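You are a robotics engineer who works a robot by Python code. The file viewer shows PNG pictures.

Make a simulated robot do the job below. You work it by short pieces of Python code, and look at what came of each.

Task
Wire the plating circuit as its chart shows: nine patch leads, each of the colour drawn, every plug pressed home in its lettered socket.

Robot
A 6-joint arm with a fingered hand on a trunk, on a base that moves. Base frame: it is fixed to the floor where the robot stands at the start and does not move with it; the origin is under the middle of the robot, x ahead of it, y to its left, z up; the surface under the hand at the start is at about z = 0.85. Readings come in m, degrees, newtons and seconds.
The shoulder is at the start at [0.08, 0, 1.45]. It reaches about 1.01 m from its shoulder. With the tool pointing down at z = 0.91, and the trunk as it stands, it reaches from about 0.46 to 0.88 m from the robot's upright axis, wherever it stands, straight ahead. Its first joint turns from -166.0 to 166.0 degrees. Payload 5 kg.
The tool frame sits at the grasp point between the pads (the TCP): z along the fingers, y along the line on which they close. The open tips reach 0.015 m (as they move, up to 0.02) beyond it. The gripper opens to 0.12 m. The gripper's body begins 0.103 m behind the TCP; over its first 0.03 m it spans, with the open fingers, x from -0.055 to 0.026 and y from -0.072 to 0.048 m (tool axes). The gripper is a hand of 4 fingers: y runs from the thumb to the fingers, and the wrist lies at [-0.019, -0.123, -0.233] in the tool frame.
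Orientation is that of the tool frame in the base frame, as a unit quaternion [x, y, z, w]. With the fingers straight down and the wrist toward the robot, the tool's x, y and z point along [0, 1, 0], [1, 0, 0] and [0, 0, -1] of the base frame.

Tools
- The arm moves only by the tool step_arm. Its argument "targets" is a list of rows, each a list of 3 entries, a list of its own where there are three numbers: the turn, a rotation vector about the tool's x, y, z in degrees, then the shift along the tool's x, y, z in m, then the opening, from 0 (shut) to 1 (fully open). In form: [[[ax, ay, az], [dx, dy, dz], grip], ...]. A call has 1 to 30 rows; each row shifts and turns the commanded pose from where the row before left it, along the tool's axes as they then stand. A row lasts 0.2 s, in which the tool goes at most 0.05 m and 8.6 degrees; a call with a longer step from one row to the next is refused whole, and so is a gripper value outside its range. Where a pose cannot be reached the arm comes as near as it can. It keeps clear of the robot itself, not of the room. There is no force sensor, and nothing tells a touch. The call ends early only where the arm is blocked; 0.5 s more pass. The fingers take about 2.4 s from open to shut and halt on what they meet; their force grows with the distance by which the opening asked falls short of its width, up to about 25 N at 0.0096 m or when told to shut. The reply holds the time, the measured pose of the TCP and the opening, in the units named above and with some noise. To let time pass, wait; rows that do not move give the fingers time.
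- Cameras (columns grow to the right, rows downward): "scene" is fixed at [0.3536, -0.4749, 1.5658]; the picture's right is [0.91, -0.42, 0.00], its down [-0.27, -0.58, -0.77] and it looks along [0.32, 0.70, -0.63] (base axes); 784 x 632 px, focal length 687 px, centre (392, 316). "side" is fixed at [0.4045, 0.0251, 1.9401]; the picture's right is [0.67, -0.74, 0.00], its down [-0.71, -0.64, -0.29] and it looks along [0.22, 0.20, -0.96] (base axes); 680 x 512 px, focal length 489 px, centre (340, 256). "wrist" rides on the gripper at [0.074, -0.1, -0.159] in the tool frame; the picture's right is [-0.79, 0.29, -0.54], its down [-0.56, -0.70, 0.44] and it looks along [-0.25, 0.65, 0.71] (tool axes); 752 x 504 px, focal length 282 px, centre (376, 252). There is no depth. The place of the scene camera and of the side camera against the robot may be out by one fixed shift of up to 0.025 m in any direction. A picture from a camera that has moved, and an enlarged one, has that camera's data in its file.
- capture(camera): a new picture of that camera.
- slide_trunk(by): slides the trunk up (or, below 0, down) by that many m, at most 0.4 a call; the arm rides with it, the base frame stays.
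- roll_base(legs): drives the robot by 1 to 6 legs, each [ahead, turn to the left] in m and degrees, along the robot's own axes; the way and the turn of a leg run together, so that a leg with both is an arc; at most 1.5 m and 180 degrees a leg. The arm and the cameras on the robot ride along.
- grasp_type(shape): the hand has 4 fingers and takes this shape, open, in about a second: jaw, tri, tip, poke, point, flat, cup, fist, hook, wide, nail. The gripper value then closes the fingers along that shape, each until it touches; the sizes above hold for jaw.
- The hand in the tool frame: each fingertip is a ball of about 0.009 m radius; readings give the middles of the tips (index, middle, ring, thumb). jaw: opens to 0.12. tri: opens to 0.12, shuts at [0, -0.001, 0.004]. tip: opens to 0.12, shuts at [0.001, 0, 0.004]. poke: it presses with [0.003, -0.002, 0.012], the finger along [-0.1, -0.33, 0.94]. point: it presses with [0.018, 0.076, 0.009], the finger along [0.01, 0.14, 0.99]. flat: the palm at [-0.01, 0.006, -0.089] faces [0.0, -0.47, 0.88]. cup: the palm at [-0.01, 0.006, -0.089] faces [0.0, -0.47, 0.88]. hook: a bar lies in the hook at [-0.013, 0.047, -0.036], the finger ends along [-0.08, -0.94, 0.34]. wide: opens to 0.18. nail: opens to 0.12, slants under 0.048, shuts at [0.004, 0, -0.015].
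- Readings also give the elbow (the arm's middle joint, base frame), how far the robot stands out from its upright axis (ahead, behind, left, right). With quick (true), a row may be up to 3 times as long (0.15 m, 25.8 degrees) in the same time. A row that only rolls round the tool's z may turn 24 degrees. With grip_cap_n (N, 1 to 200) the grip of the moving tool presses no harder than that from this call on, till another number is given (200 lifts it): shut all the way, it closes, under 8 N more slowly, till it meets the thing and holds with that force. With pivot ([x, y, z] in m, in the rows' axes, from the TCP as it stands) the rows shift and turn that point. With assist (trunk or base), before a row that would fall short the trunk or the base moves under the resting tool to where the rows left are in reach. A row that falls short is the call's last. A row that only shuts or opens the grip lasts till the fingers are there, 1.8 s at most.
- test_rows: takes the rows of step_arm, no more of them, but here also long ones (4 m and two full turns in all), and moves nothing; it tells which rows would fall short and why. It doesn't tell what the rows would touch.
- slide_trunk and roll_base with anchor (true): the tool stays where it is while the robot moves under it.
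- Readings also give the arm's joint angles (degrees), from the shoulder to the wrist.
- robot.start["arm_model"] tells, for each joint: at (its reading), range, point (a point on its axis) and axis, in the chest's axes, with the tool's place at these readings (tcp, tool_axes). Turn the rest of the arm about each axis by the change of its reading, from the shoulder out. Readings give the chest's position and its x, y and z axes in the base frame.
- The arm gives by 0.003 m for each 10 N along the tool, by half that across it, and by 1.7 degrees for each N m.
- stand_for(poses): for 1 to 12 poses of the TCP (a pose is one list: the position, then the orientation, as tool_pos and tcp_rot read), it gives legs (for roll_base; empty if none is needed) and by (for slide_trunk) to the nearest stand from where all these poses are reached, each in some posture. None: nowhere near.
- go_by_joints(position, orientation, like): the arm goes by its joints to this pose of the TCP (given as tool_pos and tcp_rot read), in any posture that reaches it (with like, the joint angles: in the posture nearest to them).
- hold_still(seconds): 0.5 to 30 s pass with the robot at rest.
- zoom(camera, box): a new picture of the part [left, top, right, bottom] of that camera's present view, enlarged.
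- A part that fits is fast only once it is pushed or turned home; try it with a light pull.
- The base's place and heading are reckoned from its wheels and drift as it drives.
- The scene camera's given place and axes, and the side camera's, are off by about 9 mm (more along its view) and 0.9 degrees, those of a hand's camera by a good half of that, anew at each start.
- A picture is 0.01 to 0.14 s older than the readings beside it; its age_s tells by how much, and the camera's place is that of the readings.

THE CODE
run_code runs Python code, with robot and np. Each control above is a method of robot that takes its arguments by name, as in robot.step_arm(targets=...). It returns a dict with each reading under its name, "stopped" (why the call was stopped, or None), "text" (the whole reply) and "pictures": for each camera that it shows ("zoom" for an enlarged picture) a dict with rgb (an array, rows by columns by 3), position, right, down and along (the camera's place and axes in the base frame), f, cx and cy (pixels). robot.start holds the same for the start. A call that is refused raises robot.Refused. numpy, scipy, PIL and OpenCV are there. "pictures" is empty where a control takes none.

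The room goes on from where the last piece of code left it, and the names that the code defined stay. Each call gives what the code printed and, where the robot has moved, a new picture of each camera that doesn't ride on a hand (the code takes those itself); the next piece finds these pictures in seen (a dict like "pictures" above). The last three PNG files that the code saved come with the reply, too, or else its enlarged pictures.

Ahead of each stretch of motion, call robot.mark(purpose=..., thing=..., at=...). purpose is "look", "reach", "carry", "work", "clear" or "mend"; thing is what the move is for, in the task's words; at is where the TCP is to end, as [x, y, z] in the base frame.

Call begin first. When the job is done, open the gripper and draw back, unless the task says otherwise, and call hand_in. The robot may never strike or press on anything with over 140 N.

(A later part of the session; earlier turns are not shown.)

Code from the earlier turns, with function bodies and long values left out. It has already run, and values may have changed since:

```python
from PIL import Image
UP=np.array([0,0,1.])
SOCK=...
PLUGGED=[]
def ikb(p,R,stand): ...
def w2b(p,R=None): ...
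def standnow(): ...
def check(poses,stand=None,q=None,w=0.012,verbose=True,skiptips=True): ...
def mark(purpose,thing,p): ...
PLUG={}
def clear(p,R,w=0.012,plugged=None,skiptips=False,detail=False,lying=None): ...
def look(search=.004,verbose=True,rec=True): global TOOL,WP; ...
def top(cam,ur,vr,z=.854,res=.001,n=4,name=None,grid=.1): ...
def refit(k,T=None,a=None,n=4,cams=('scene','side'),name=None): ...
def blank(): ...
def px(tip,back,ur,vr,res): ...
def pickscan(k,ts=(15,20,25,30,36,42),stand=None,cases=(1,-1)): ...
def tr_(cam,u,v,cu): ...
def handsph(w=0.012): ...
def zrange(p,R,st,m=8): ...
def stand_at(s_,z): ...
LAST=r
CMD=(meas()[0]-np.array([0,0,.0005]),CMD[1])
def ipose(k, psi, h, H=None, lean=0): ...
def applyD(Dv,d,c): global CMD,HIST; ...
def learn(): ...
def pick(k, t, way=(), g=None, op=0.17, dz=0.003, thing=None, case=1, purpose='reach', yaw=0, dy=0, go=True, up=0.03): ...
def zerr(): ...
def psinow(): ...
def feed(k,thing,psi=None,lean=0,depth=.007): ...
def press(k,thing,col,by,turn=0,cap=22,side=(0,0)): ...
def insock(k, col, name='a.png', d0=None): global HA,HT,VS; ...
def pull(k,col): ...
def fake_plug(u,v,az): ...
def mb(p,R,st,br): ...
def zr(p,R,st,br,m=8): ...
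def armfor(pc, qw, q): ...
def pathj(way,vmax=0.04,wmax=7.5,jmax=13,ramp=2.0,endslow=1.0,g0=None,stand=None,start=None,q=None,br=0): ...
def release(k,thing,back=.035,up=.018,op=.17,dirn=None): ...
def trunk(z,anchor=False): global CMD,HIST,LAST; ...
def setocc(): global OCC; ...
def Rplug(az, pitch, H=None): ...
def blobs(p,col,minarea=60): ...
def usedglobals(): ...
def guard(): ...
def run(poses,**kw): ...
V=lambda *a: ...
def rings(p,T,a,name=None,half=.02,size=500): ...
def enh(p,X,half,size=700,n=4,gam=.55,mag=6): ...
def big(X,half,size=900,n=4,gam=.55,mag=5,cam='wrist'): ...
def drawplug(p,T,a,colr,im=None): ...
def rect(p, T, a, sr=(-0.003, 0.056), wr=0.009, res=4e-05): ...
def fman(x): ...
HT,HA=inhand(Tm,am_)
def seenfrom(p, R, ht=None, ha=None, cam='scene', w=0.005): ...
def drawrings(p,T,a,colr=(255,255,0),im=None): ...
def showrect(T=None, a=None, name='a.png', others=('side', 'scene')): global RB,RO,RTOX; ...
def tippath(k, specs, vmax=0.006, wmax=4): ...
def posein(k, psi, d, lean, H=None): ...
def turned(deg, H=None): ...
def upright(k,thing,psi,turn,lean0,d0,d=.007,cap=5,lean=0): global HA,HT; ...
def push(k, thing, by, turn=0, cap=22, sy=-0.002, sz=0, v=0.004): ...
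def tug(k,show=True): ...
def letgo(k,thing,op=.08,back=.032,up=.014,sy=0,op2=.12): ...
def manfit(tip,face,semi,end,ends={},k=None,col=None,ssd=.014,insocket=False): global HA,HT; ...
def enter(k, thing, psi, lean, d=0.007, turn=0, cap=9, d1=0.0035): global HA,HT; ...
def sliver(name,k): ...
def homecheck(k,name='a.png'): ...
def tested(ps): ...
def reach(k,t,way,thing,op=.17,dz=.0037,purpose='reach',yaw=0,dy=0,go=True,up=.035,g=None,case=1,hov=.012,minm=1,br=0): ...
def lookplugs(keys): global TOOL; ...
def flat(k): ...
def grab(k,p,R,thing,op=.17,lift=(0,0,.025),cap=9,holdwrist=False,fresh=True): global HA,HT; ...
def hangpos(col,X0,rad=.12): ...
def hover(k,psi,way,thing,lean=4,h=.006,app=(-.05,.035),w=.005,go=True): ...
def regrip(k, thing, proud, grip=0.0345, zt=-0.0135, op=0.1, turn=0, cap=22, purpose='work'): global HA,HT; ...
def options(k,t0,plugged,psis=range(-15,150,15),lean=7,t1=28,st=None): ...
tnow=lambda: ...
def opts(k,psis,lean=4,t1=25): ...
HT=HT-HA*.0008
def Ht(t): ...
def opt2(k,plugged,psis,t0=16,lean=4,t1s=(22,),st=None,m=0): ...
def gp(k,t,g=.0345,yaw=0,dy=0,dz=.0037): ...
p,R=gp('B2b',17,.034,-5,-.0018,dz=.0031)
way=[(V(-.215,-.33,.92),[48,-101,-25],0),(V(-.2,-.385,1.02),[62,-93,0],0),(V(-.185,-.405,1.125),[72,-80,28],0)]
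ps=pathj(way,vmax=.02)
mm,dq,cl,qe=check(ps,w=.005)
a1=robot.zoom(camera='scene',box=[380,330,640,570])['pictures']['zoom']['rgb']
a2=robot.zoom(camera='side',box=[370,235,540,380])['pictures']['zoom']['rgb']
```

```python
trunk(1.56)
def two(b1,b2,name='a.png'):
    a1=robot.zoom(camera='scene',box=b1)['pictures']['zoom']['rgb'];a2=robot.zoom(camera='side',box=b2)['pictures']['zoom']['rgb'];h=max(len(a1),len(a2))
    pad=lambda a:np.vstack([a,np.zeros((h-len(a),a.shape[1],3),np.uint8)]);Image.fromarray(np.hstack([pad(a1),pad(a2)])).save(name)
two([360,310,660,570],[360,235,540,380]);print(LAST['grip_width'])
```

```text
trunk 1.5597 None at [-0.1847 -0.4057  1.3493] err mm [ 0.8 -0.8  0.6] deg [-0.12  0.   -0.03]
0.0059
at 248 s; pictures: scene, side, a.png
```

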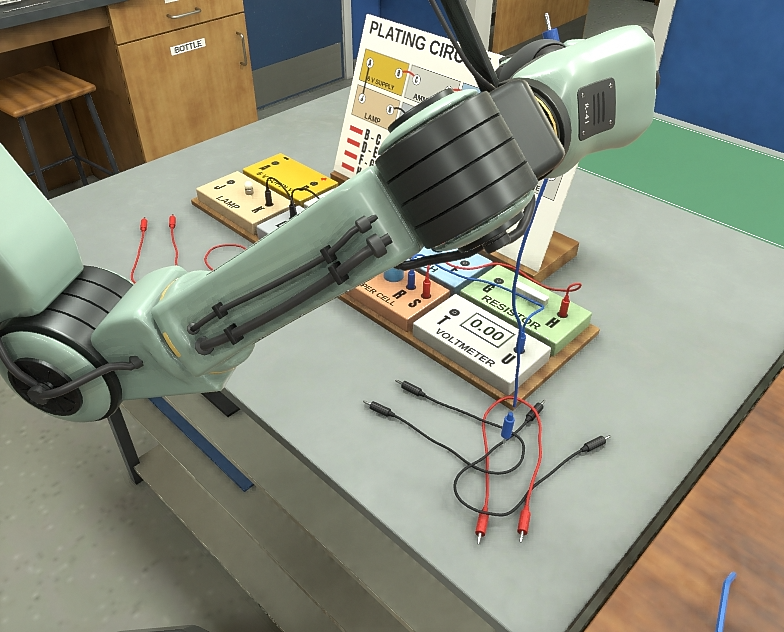

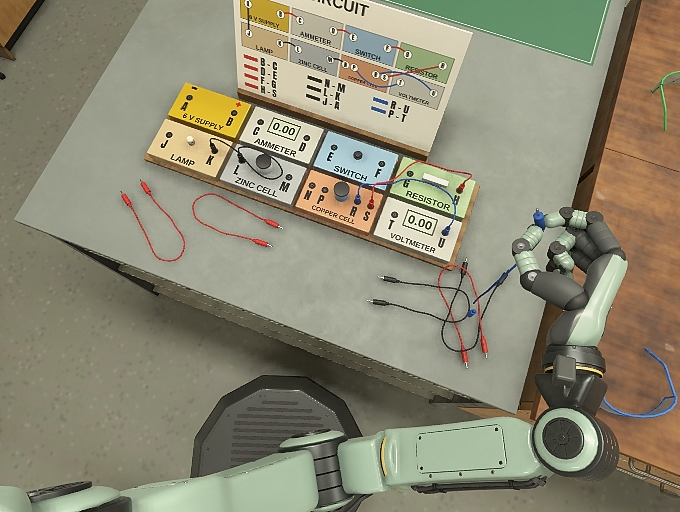

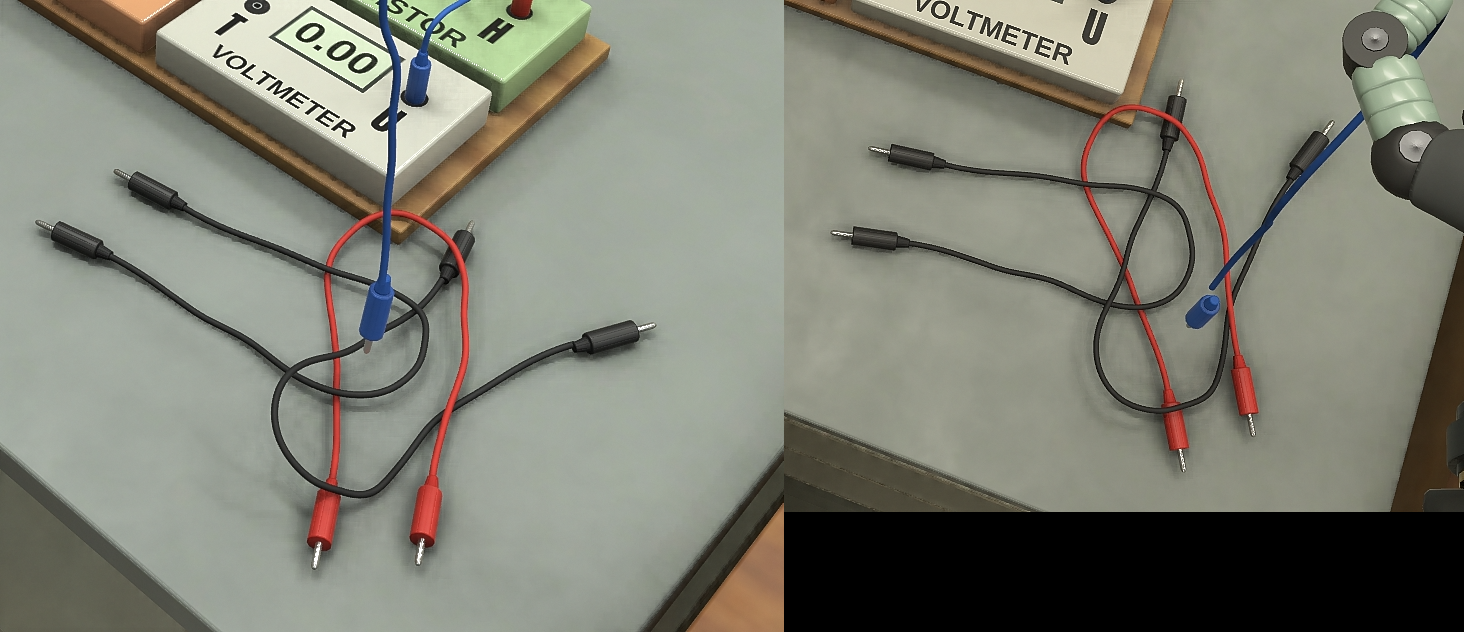

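```python
way=[(V(-.24,-.23,1.35),[78,-85,25],0),(V(-.28,-.045,1.335),[85,-90,22],0)]
ps=pathj(way,vmax=.032,ramp=6.3,endslow=1);mm,dq,cl,qe=check(ps,w=.005);assert mm>3
mark('carry','blue lead for P-T',ipose('T',100,.009)[0]);run(ps)
for i in range(5): print(hangpos('B',V(-.28,-.08,.9),.12))
blank()
```

```text
rows 18 margin 14 maxdq 3 elbow z 1.15 clear (0.3869, 'bench', 'wrist', 0) q_end [ 51.   0.   0. 131.  85. -90.  22.]
t 252.7 at [-0.2828 -0.0446  1.3379] err mm [-2.8  0.4  2.9] deg [ 0.2  -0.04  0.48] grip 0.0038 chest z 1.5597
('taken', [])
('taken', [])
('taken', [])
('taken', [])
('taken', [])
at 254 s; pictures: scene, side, z.png
```

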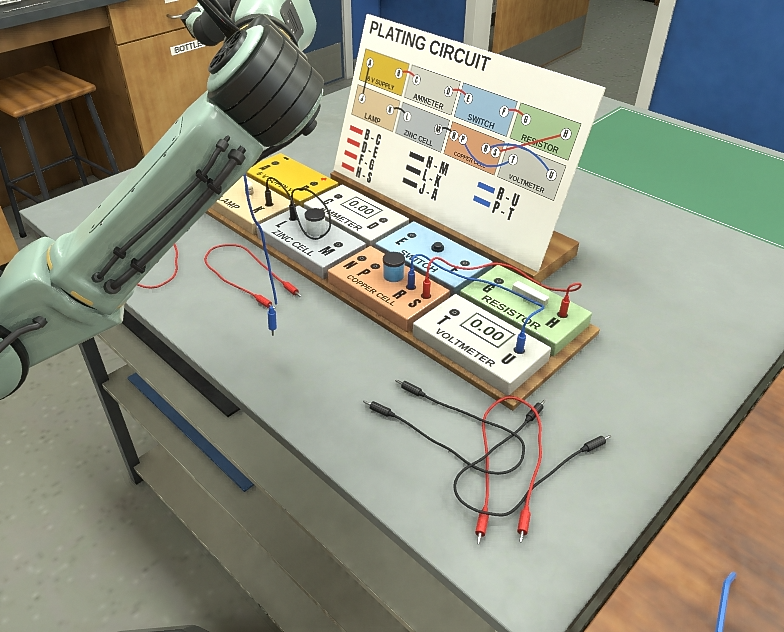

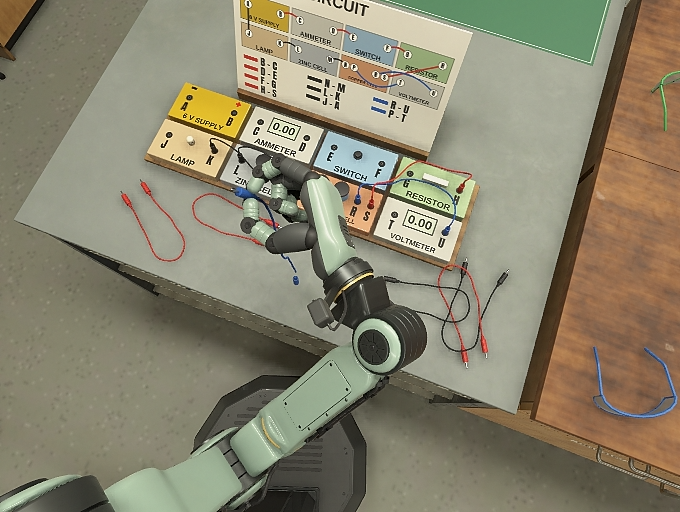

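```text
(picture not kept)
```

```python
way=[(V(-.278,-.05,1.298),[85,-91,15],0),(V(-.268,-.1,1.25),[85,-93,-12],0),(V(-.24,-.155,1.205),[82,-92,-62],0)]
ps=pathj(way,vmax=.02,wmax=8);mm,dq,cl,qe=check(ps,w=.005);assert mm>3
c_=clear(ps[-1][0]-UP*.22,ps[-1][1],.005,lying=PLUG);print(c_);assert c_[0]>.02
run(ps);trunk(1.34);look();showrect(name='b.png',others=())
Image.open('b.png').crop((0,0,1475,450)).save('b.png')
```

```text
rows 14 margin 16 maxdq 9 elbow z 1.15 clear (0.3265, 'pS', 'thumb', 13) q_end [ 61.  -0.   0. 119.  82. -92. -62.]
(0.1036, 'K2b', 'thumb')
t 260.3 at [-0.2413 -0.153   1.2078] err mm [-1.3  2.   2.8] deg [ 0.41 -0.23 -0.03] grip 0.0046 chest z 1.5597
trunk 1.3423 None at [-0.2399 -0.1516  0.9886] err mm [0.1 3.2 2.7] deg [ 0.31 -0.1   0.13]
sockets DMNPT chart 45 / 45 res 0.13 cam shift [0.21 0.52 0.67] [-0.02 -0.08  0.  ] sd [0.17 0.15 0.15]
expected semi px 13 end px {}
at 264 s; pictures: scene, side, b.png
```

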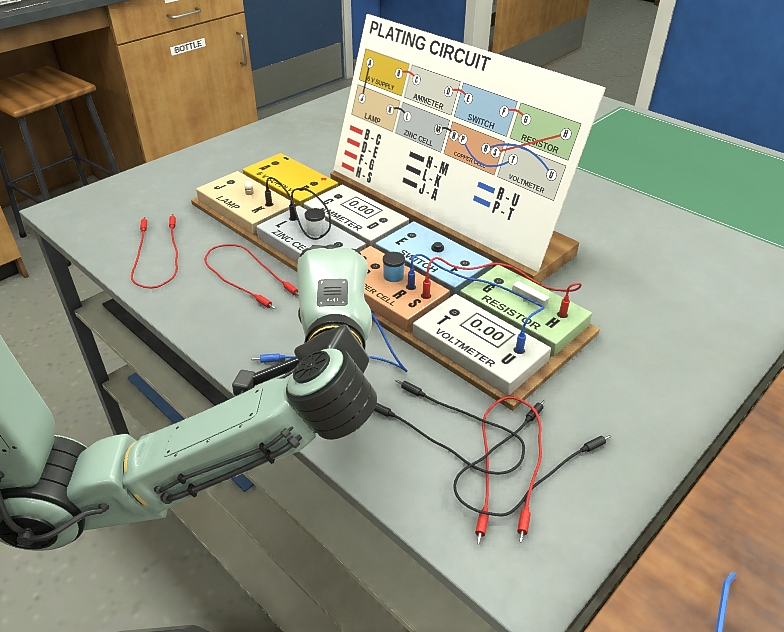

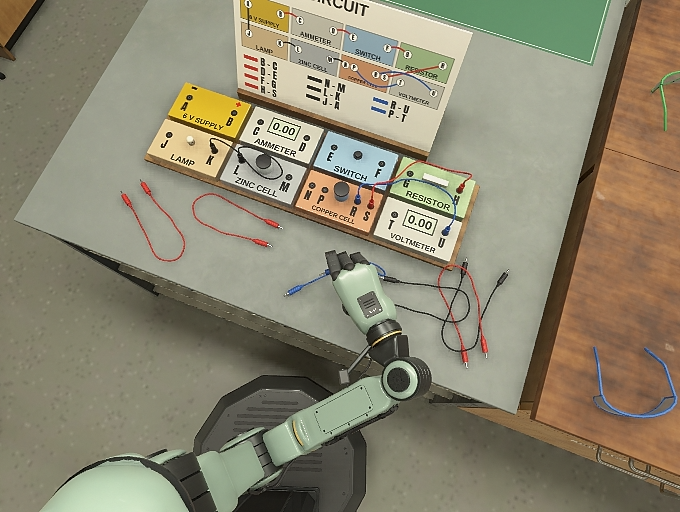

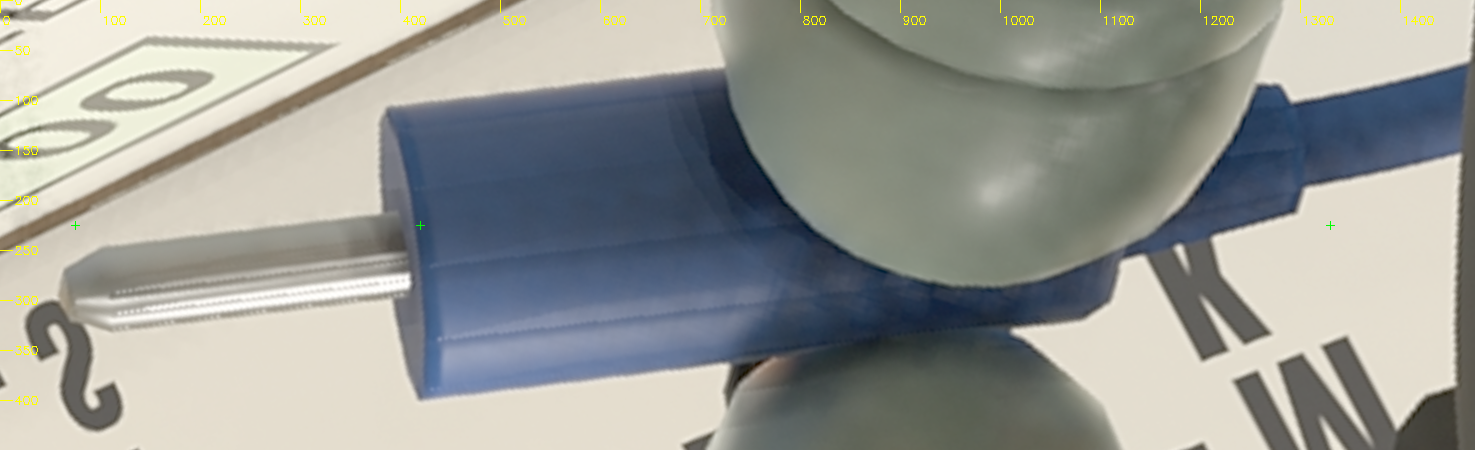

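```python
T_,a_=manfit((65,293),(403,253),14,(1289,148))
for k in('B2a','K2a','K2b','K3a','K3b','R4a','R4b'): PLUG.pop(k,None)
opts('T',(85,90,95,100),t1=22)
hover('T',90,[],'blue lead to socket T')
```

```text
res max 0.2 [] in hand [ 0.0364 -0.0023 -0.0019] [ 0.976  -0.0242  0.2166] t=12.5 tips [13.6 14.9] sd [0.8 0.5 0.2] 
85 [(0.0122, 'pS', 'index'), (0.0229, 'mod', 'index')] [(0.0113, 'pS', 'middle'), (0.0287, 'table', 'cam')] 26 32
90 [(0.0154, 'pS', 'index'), (0.0229, 'mod', 'index')] [(0.0144, 'pS', 'middle'), (0.0287, 'table', 'cam')] 23 28
95 [(0.0182, 'pS', 'index'), (0.0229, 'mod', 'index')] [(0.0178, 'pS', 'middle'), (0.0287, 'table', 'cam')] 20 25
100 [(0.0208, 'pS', 'index'), (0.0229, 'mod', 'index')] [(0.0212, 'pS', 'middle'), (0.0287, 'table', 'cam')] 18 22
rows 14 margin 24 maxdq 8 elbow z 0.93 clear (0.0159, 'pS', 'index', 13) q_end [  49.   13.    0.   94.   71.  -73. -147.]
t 266.8 at [-0.0442 -0.2244  0.9312] err mm [-1.3 -0.9  0.3] deg [-0.15 -0.13  0.02] grip 0.0037 chest z 1.3422
sockets - chart 19 / 19 res 0.20 cam shift [-0.57  0.61  2.01] [-0.02  0.   -0.01] sd [0.62 0.42 0.9 ]
expected semi px 14 end px {'side': array([261., 644.]), 'scene': array([748., 601.])}
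at 267 s; pictures: scene, side, a.png
```

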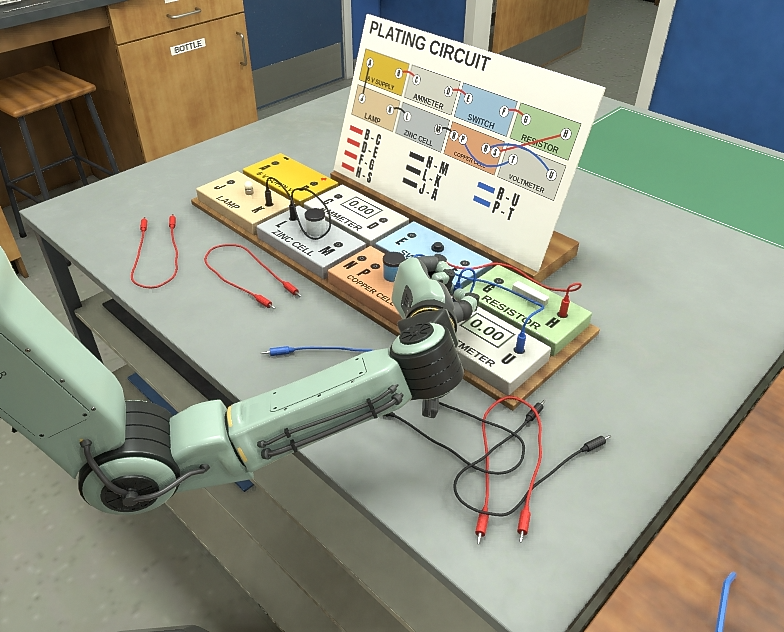

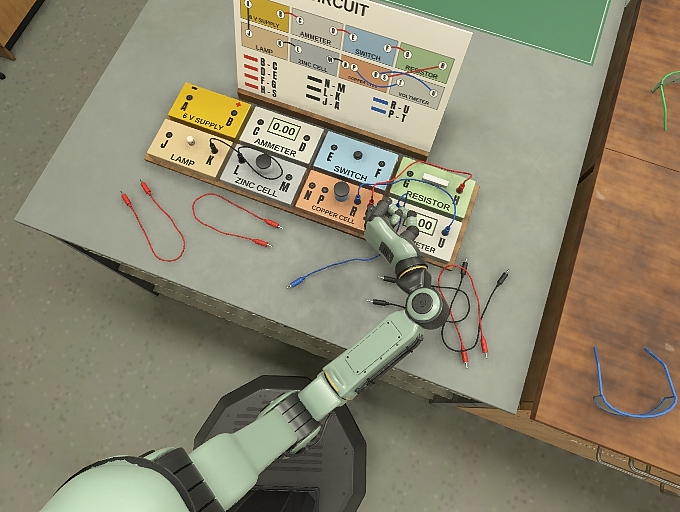

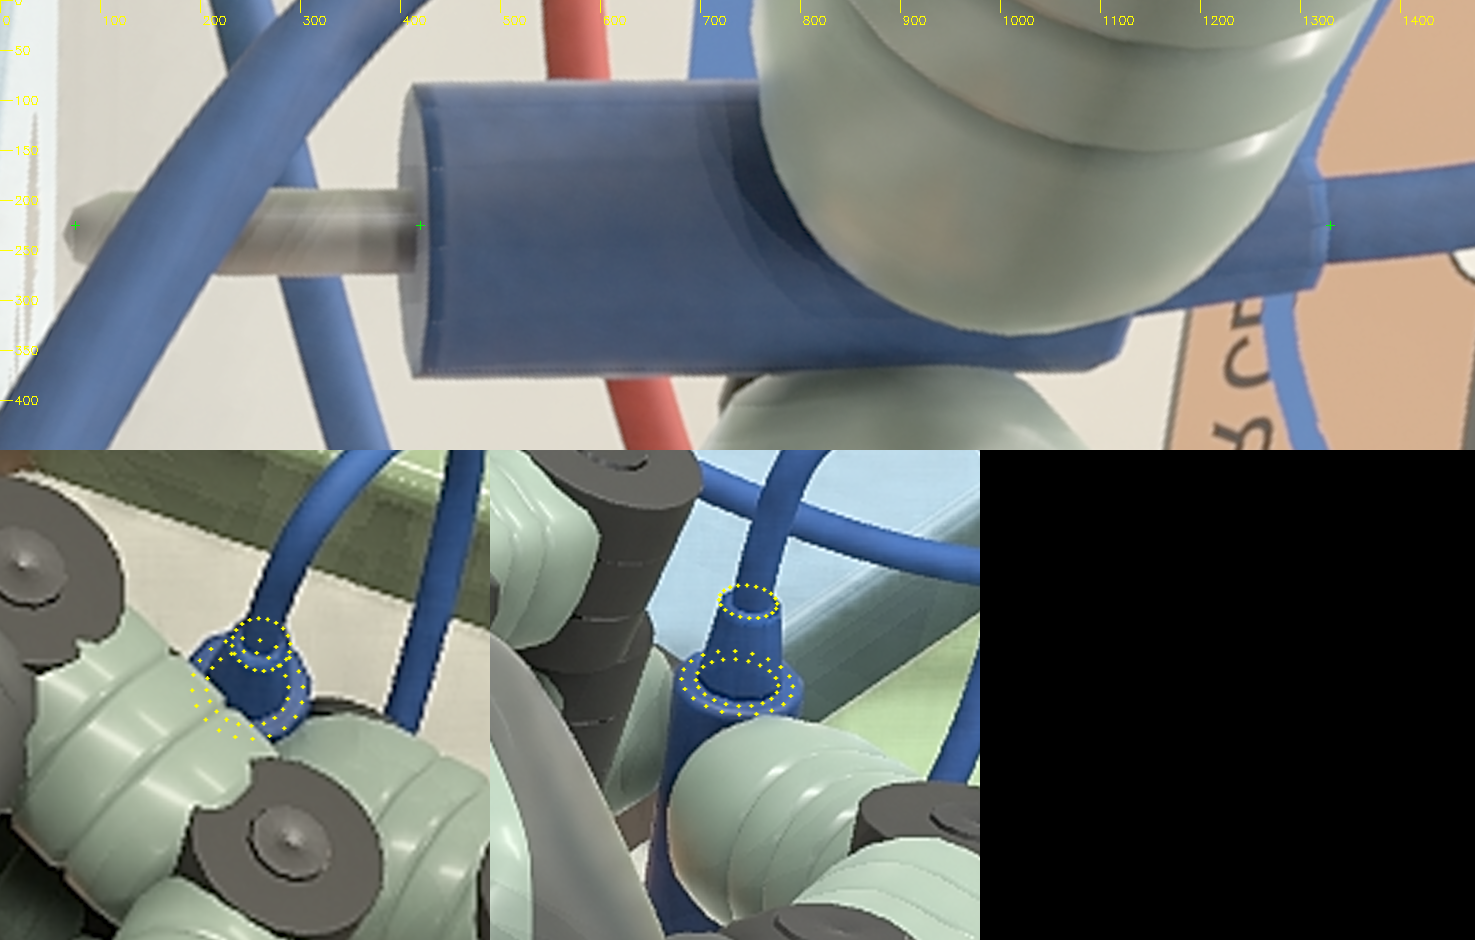

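```python
T_,a_=manfit((68,233),(413,231),15,(1314,222),{'side':(264,640),'scene':(752,600)},k='T',col='B')
enter('T','blue plug into socket T',90,3,d=.0055,turn=19-tnow())
```

```text
res max 1.4 [1, 12] in hand [ 0.0366 -0.0018 -0.0016] [ 0.978  -0.0191  0.2076] t=12.0 tips [13.5 13.5] sd [0.6 0.4 0.1] ('rel', array([-0.46,  0.31,  7.18]), 'lean', array([-4.5,  0.3]))
rows 7 margin 21 maxdq 2 elbow z 0.95 clear (0.016, 'pS', 'index', 3) q_end [  49.   13.    0.   93.   70.  -75. -146.]
t 268.5 at [-0.0463 -0.2255  0.918 ] err mm [-0.5 -1.5  0.1] deg [0.01 0.24 0.2 ] grip 0.0039 chest z 1.3422
give mm -0.2 [0.0052, 0.0111, -0.0142] [0.0031, -0.0129, -0.0155]
sockets - chart 11 / 11 res 0.22 cam shift [-0.06 -0.95  1.63] [-0.04  0.05 -0.  ] sd [1.18 1.01 1.23]
rel if unslipped [-1.39 -1.43 -5.34] [-0.4  0. ]
expected semi px -8 end px {'side': array([258., 652.]), 'scene': array([742., 606.])}
at 269 s; pictures: scene, side, a.png
```

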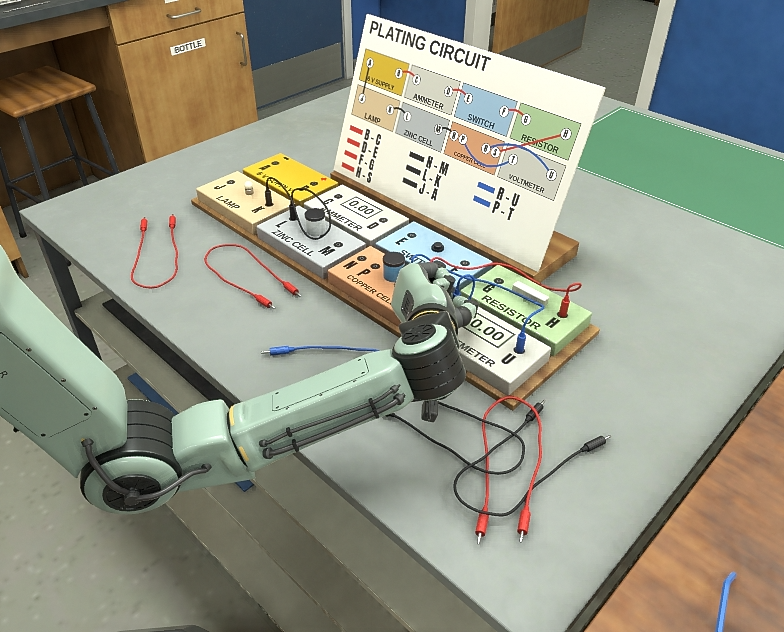

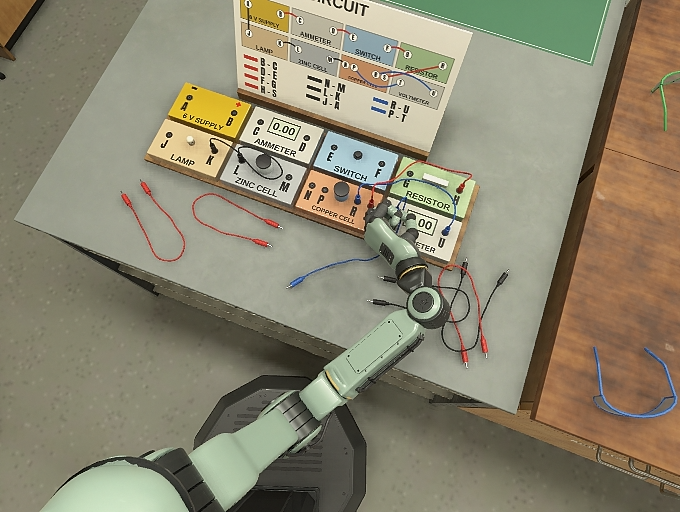

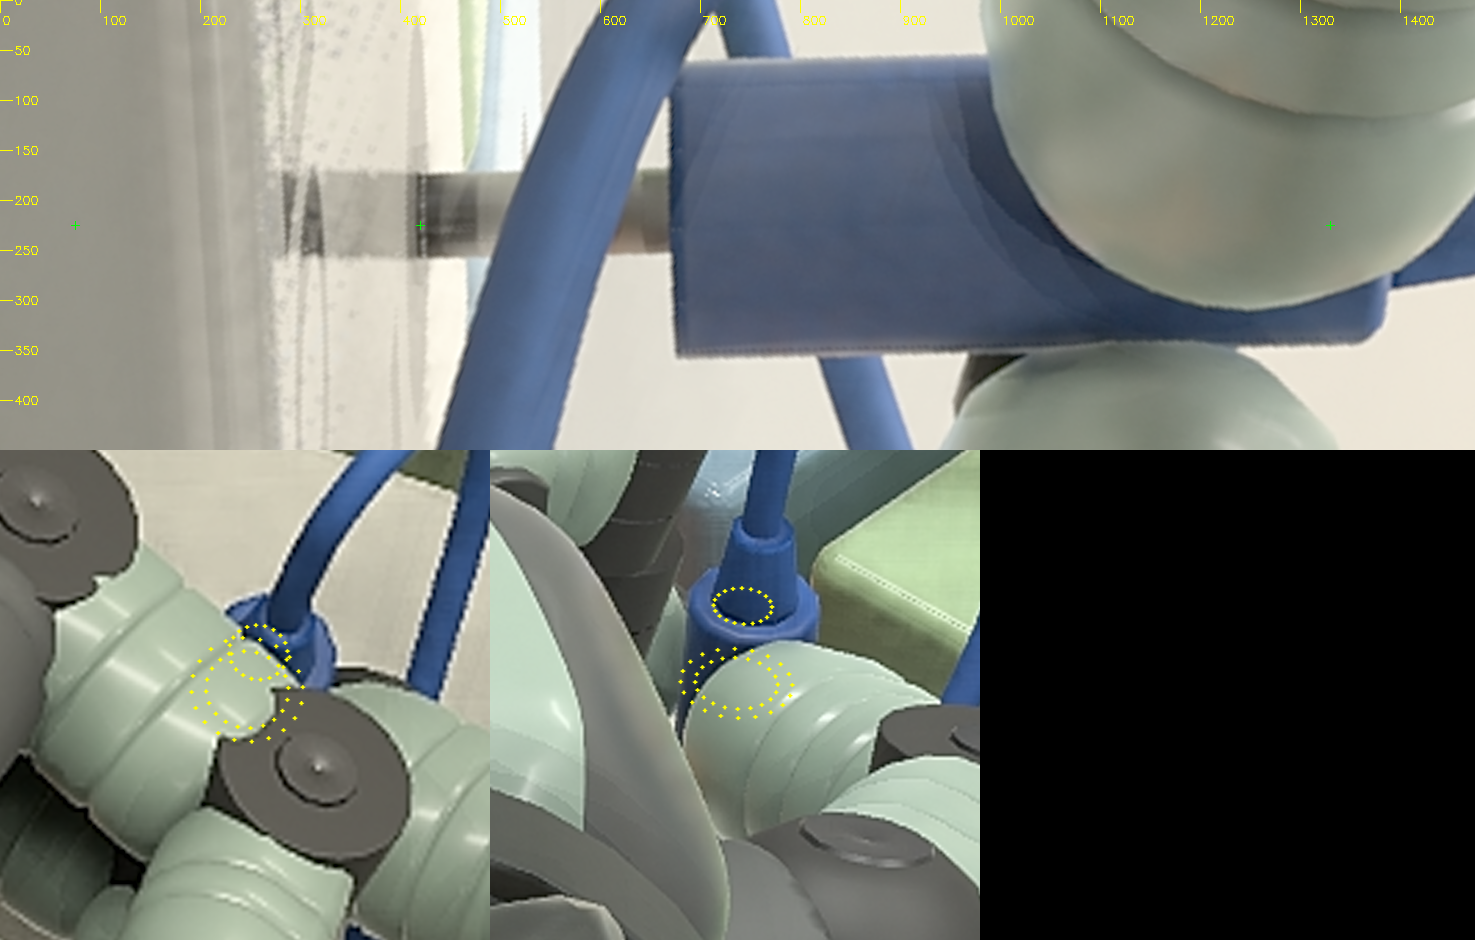

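```python
HT=HT-HA*.0015
push('T','press the blue plug home in socket T',.0158,turn=2,sz=0,sy=-.0003)
look();showrect(SOCK['T']-UP*.0138,-UP)
```

```text
rows 6 margin 26 maxdq 1 elbow z 0.95 clear (0.0041, 'mod', 'index', 5) q_end [  49.   13.    0.   91.   69.  -75. -146.]
cam [(0.0223, 'table', 'cam')]
t 270.0 at [-0.0469 -0.2251  0.904 ] err mm [-1.1 -0.8  2.3] deg [ 0.22 -0.12  0.12] grip 0.0022 chest z 1.3421
give mm 2.1 [0.0052, 0.0111, -0.0142] [0.0015, -0.0136, -0.0161]
sockets - chart 10 / 10 res 0.21 cam shift [-1.74  0.75  0.97] [0.02 0.   0.02] sd [2.17 2.04 1.51]
expected semi px -1 end px {'side': array([258., 652.]), 'scene': array([742., 606.])}
at 270 s; pictures: scene, side, a.png
```

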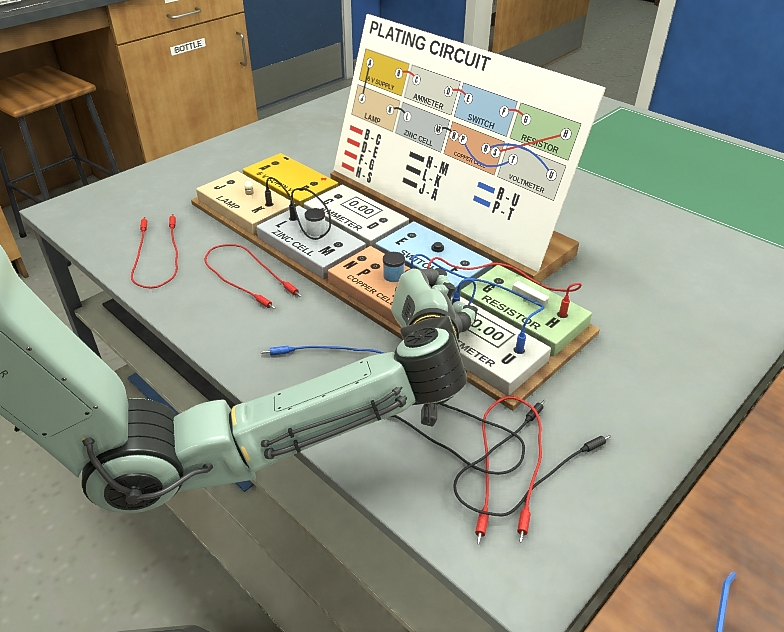

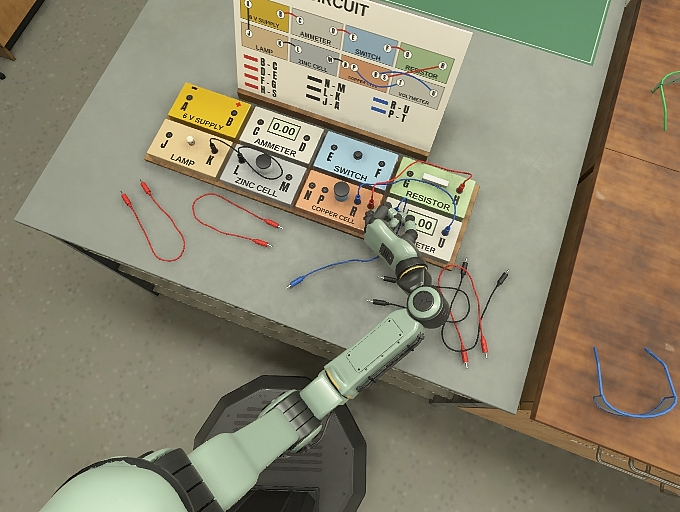

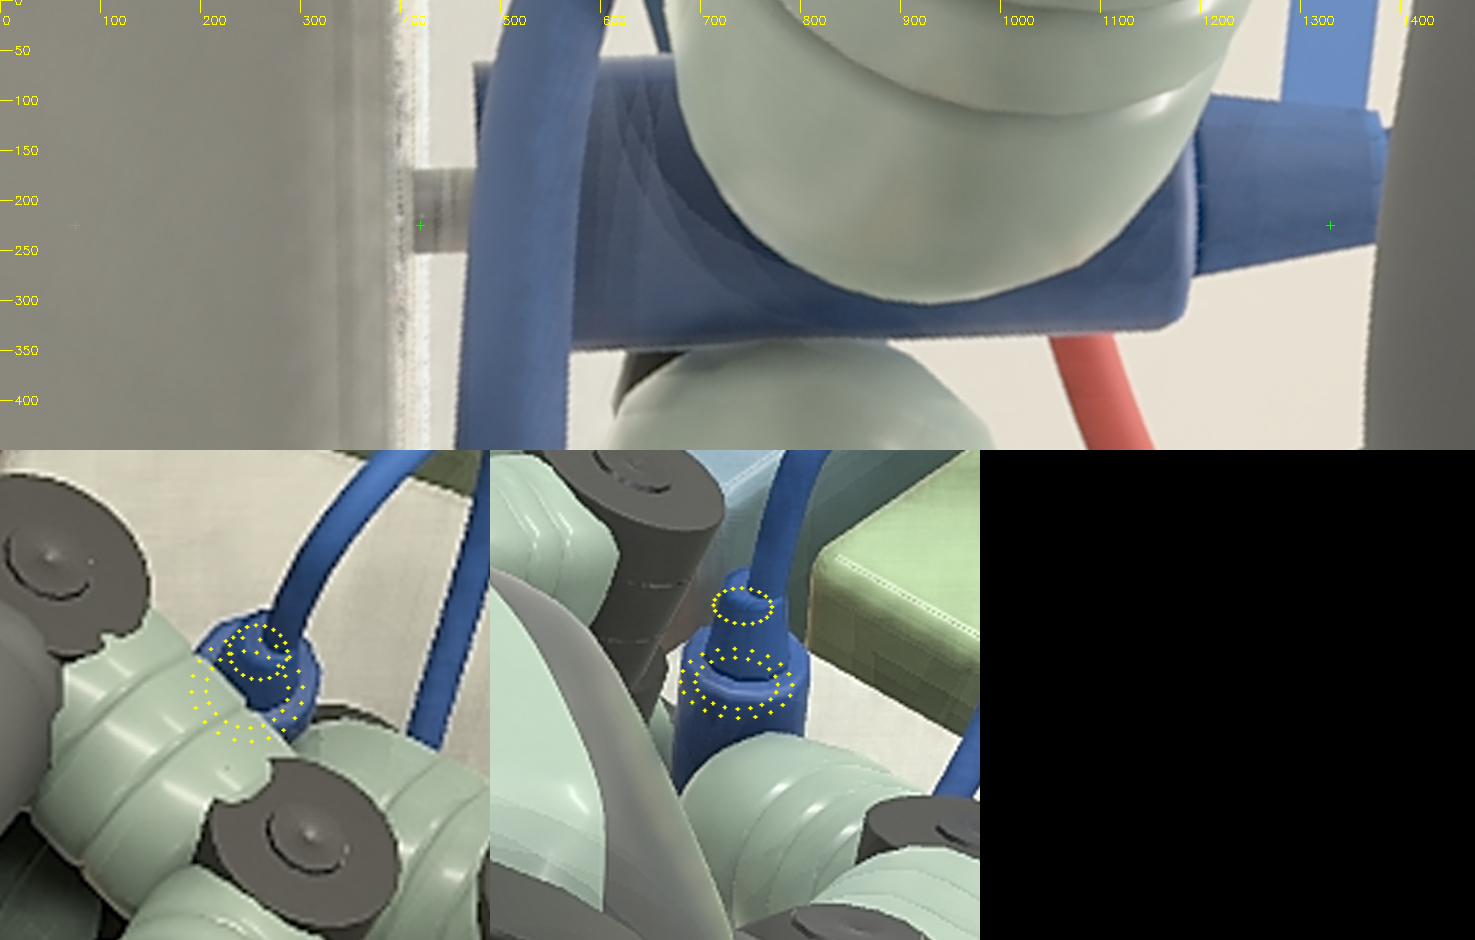

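```python
push('T','press the blue plug home in socket T',.0045,turn=2,sz=.0005,sy=.0005)
look();showrect(SOCK['T']-UP*.0138,-UP)
```

```text
rows 4 margin 26 maxdq 1 elbow z 0.95 clear (-0.0002, 'mod', 'index', 3) q_end [  49.   14.    0.   91.   67.  -75. -144.]
cam [(0.024, 'table', 'cam')]
t 270.9 at [-0.0462 -0.225   0.9026] err mm [-0.8 -1.2  5.7] deg [-0.01 -0.4   0.28] grip 0.0022 chest z 1.3413
give mm 3.4 [0.0052, 0.0111, -0.0142] [0.0015, -0.0136, -0.0161]
sockets - chart 10 / 10 res 0.21 cam shift [0.62 0.34 1.3 ] [-0.06 -0.06 -0.03] sd [2.02 2.01 1.5 ]
expected semi px -3 end px {'side': array([258., 652.]), 'scene': array([742., 606.])}
at 271 s; pictures: scene, side, a.png
```

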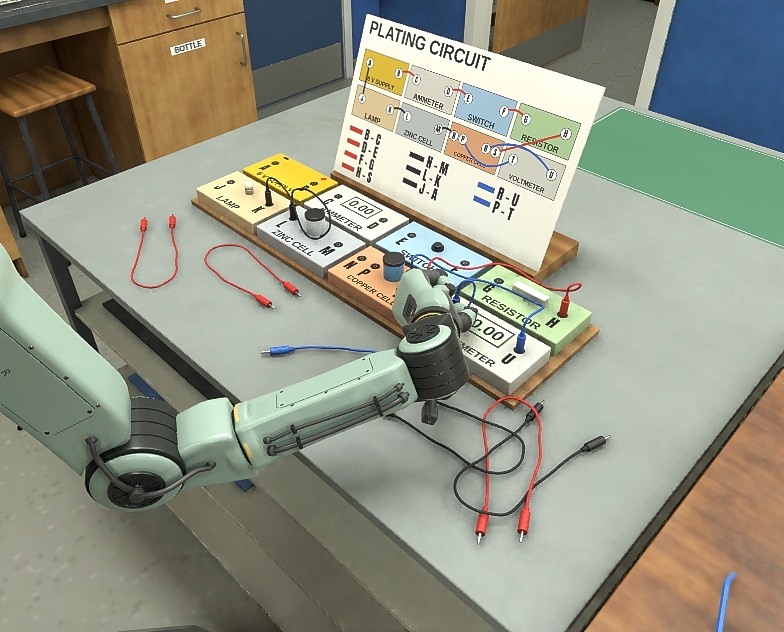

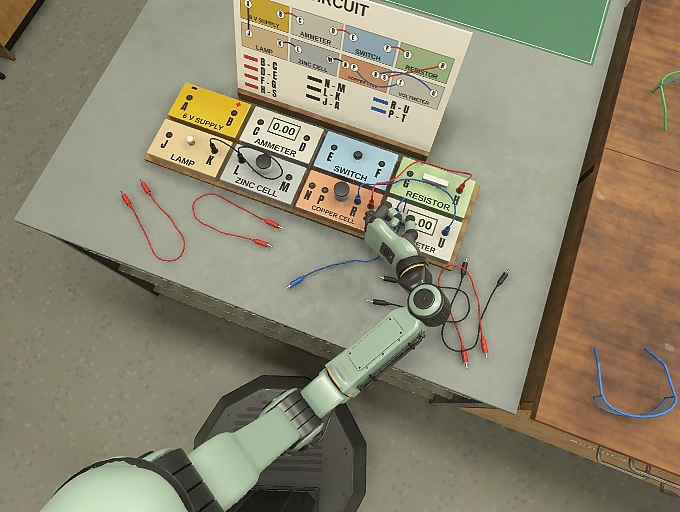

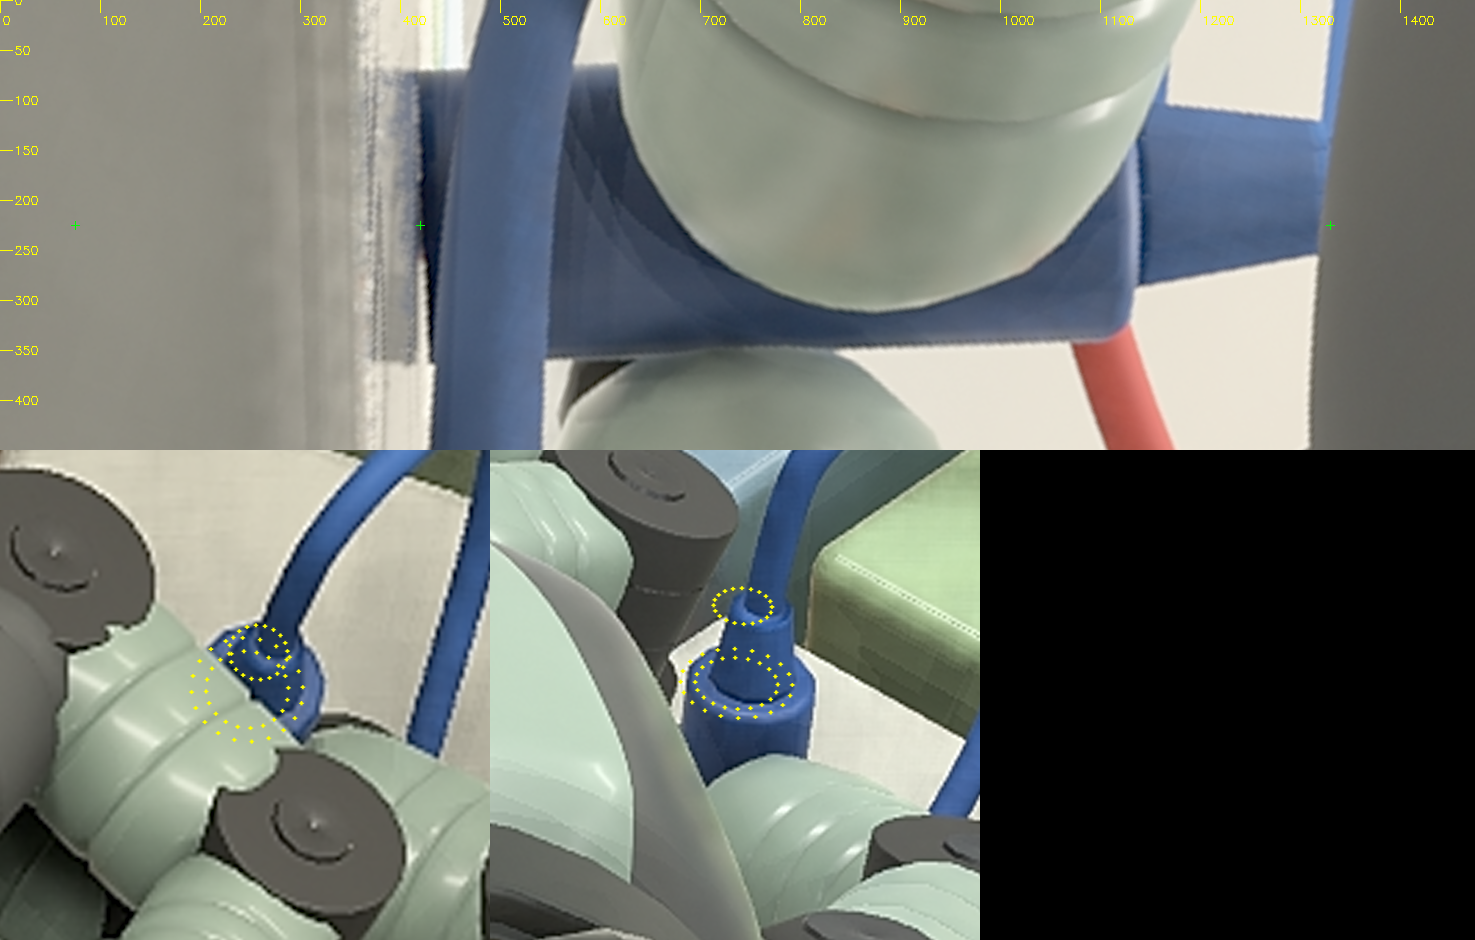

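```python
push('T','press the blue plug home in socket T',.0007,sy=.0015)
tug('T',show=False);homecheck('T')
```

```text
rows 2 margin 28 maxdq 1 elbow z 0.95 clear (-0.0009, 'mod', 'index', 1) q_end [  49.   14.    0.   91.   67.  -75. -144.]
cam [(0.0233, 'table', 'cam')]
t 271.5 at [-0.0461 -0.2247  0.9025] err mm [-0.7 -2.5  6.3] deg [ 0.06 -0.41  0.19] grip 0.0028 chest z 1.3413
give mm 0.6 [0.0052, 0.0111, -0.0142] [0.0015, -0.0136, -0.0161]
t 272.4 at [-0.0461 -0.2245  0.9028] err mm [-0.8 -2.2 -0.5] deg [-0.03  0.02  0.22] grip 0.0025 chest z 1.3422
hand rose mm 0.3 [0.0052, 0.0111, -0.0142] [0.0015, -0.0136, -0.0161]
sockets - chart 13 / 13 res 0.18 cam shift [-1.48  1.62  1.25] [ 0.07  0.06 -0.05] sd [1.52 1.06 1.22]
expected semi px -4 end px {}
at 272 s; pictures: scene, side, a.png
```

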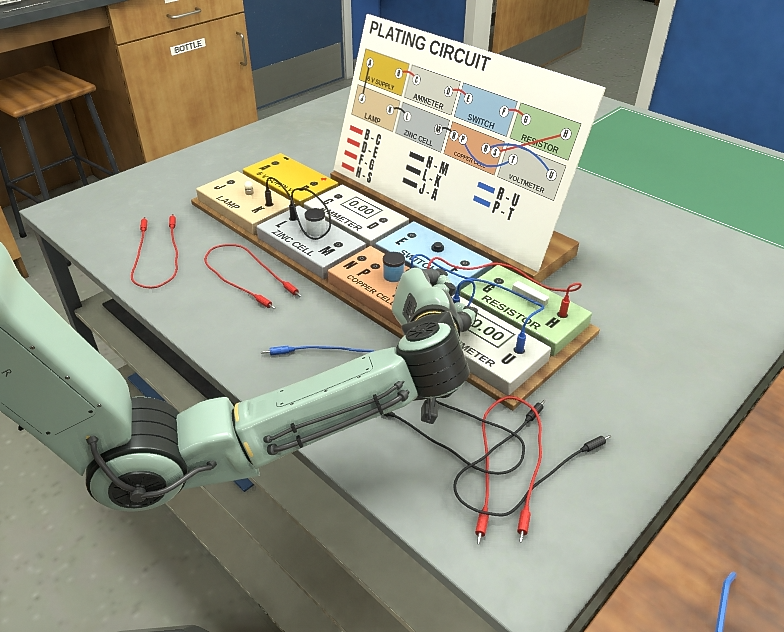

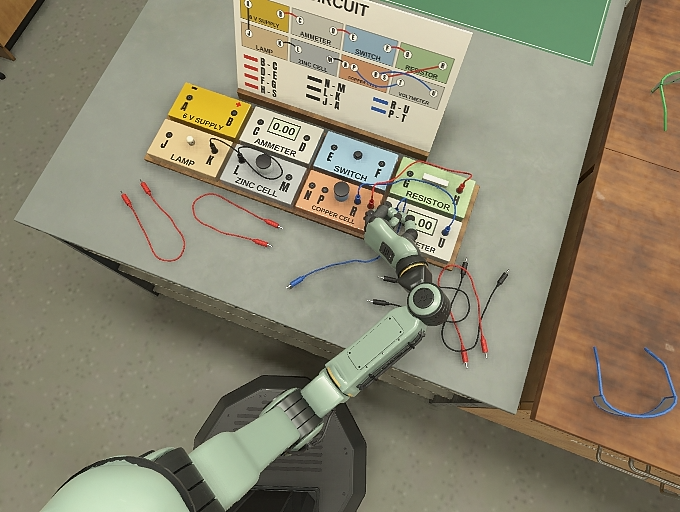

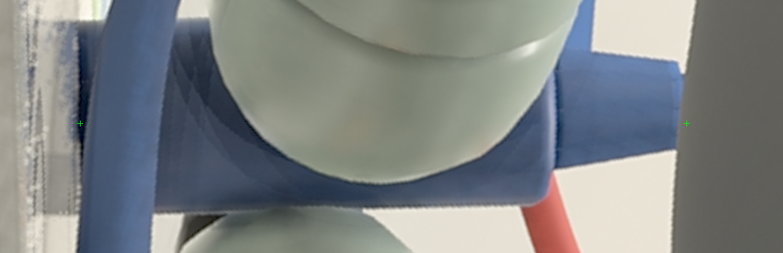

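```python
hd=letgo('T','blue plug in socket T',op=.09,sy=-.0005,op2=.14);PLUGGED.append('T')
OCC=None;ur,vr=(-.39,.12),(-.6,.06)
o=top('side',ur,vr,res=.0006,name='a.png');blank()
```

```text
rows 5 margin 29 maxdq 3 elbow z 0.95 clear (0.0071, 'mod', 'index', 0) q_end [  51.   10.    0.   99.   67.  -79. -140.]
t 274.4 at [-0.0776 -0.2246  0.9166] err mm [-0.3 -1.3 -0.7] deg [-0.05 -0.13  0.23] grip 0.0166 chest z 1.3424
at 274 s; pictures: scene, side, a.png, z.png
```

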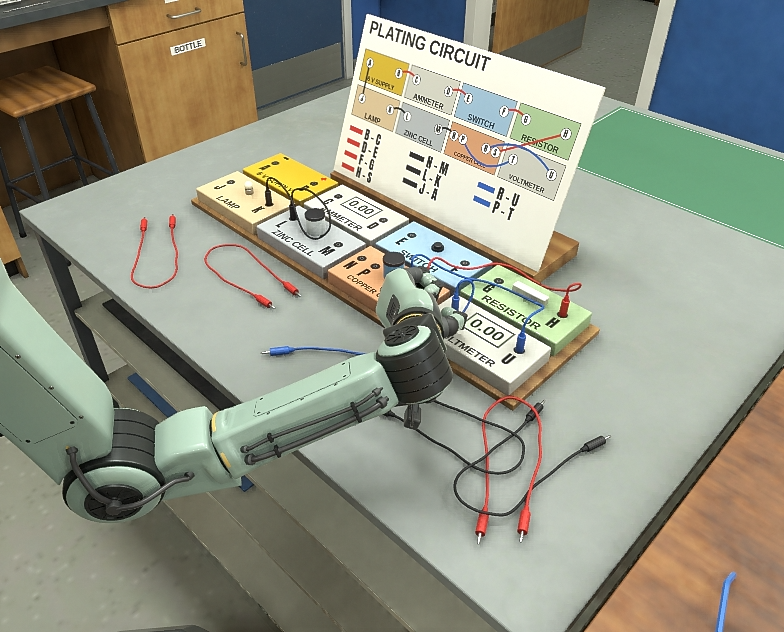

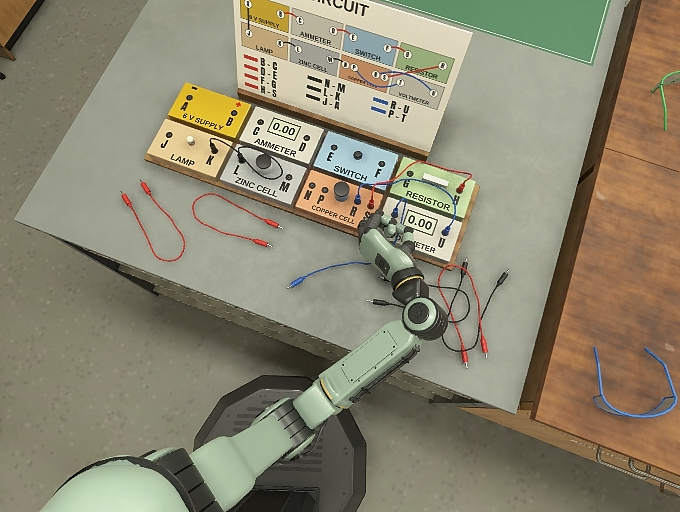

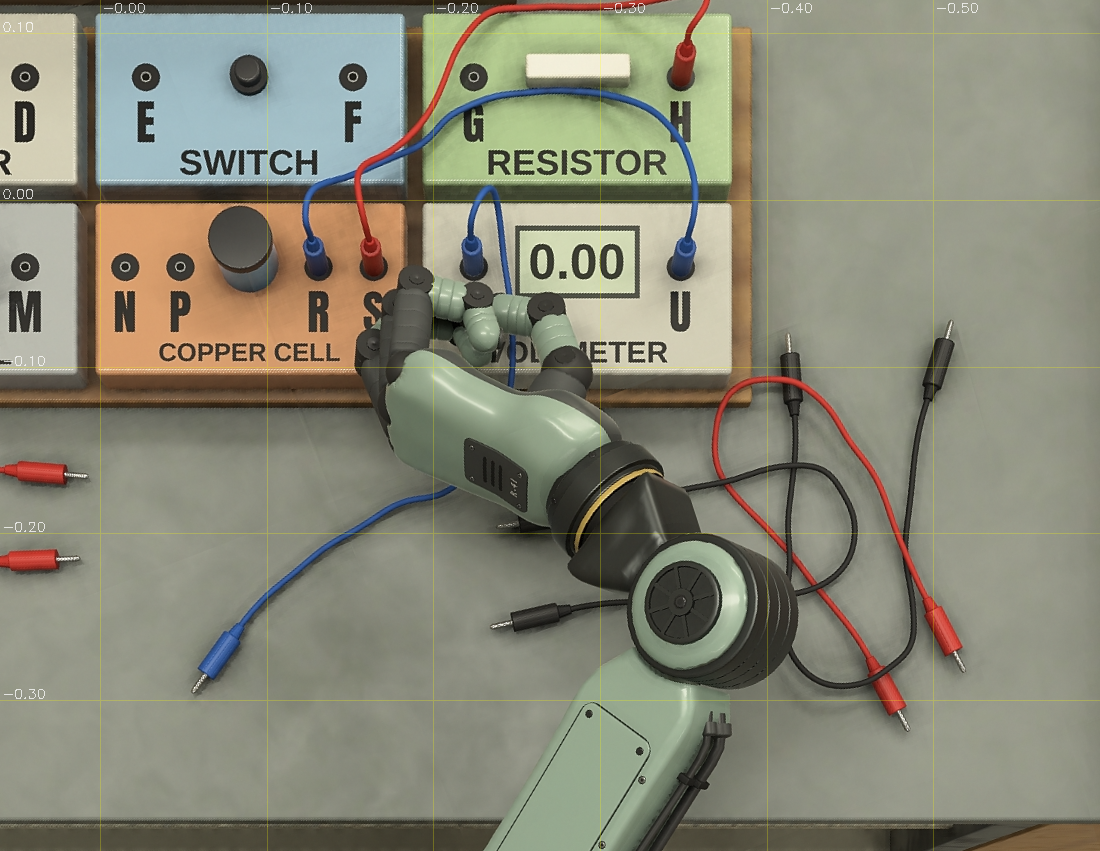

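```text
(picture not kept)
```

```python
refit('B2a',*px((194,692),(239,626),ur,vr,.0006))
for t in(13,16):
    p,R=gp('B2a',t);print(t,mb(p,R,standnow(),0),np.round(np.degrees(ikb(p,R,standnow())[0])))
cp=w2b(*CMD)[0]
p,R,ps=reach('B2a',15,[(cp+V(-.03,0,.04),None,.15),(V(-.19,-.15,.985),None,.17)],'free plug of the blue lead',g=.0345,up=.03,yaw=-4)
look();setocc();refit('B2a',cams=('wrist','scene','side'),name='a.png')
```

```text
B2a energy [np.float64(82.2), np.float64(81.8), np.float64(81.2), np.float64(81.1), np.float64(80.2)] tip spread mm [0.04 0.03 0.05]
plug tip [-0.2957 -0.0553  0.8563] axis [-0.8075  0.5898 -0.0092] inl [51, 43] sd mm [0.03 0.03 0.05]
13 6.155597716648846 [  34.    5.    0.  113.   41. -109.  -47.]
16 4.832952103119255 [  35.    6.    0.  111.   43. -110.  -46.]
rows 16 margin 4 maxdq 12 elbow z 0.94 clear (0.0166, 'table', 'thumb', 15) q_end [  35.    5.    0.  114.   42. -109.  -42.]
grasp clear [(0.0046, 'table', 'thumb'), (0.0633, 'R2b', 'index'), (0.08, 'board', 'ring')] marg 7
t 278.0 at [-0.268  -0.0738  0.8559] err mm [-0.6  1.   0.2] deg [-0.01  0.07  0.18] grip 0.0201 chest z 1.3424
sockets BDJ chart 53 / 53 res 0.22 cam shift [0.12 0.51 1.09] [-0.06  0.06 -0.  ] sd [0.23 0.28 0.23]
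B2a energy [np.float64(32.2), np.float64(31.7), np.float64(31.0), np.float64(30.8), np.float64(30.0)] tip spread mm [0.02 0.03 0.06]
plug tip [-0.2955 -0.0556  0.8557] axis [-0.8133  0.5818 -0.0095] inl [40, 0, 25] sd mm [0.05 0.05 0.12]
at 278 s; pictures: scene, side, a.png
```

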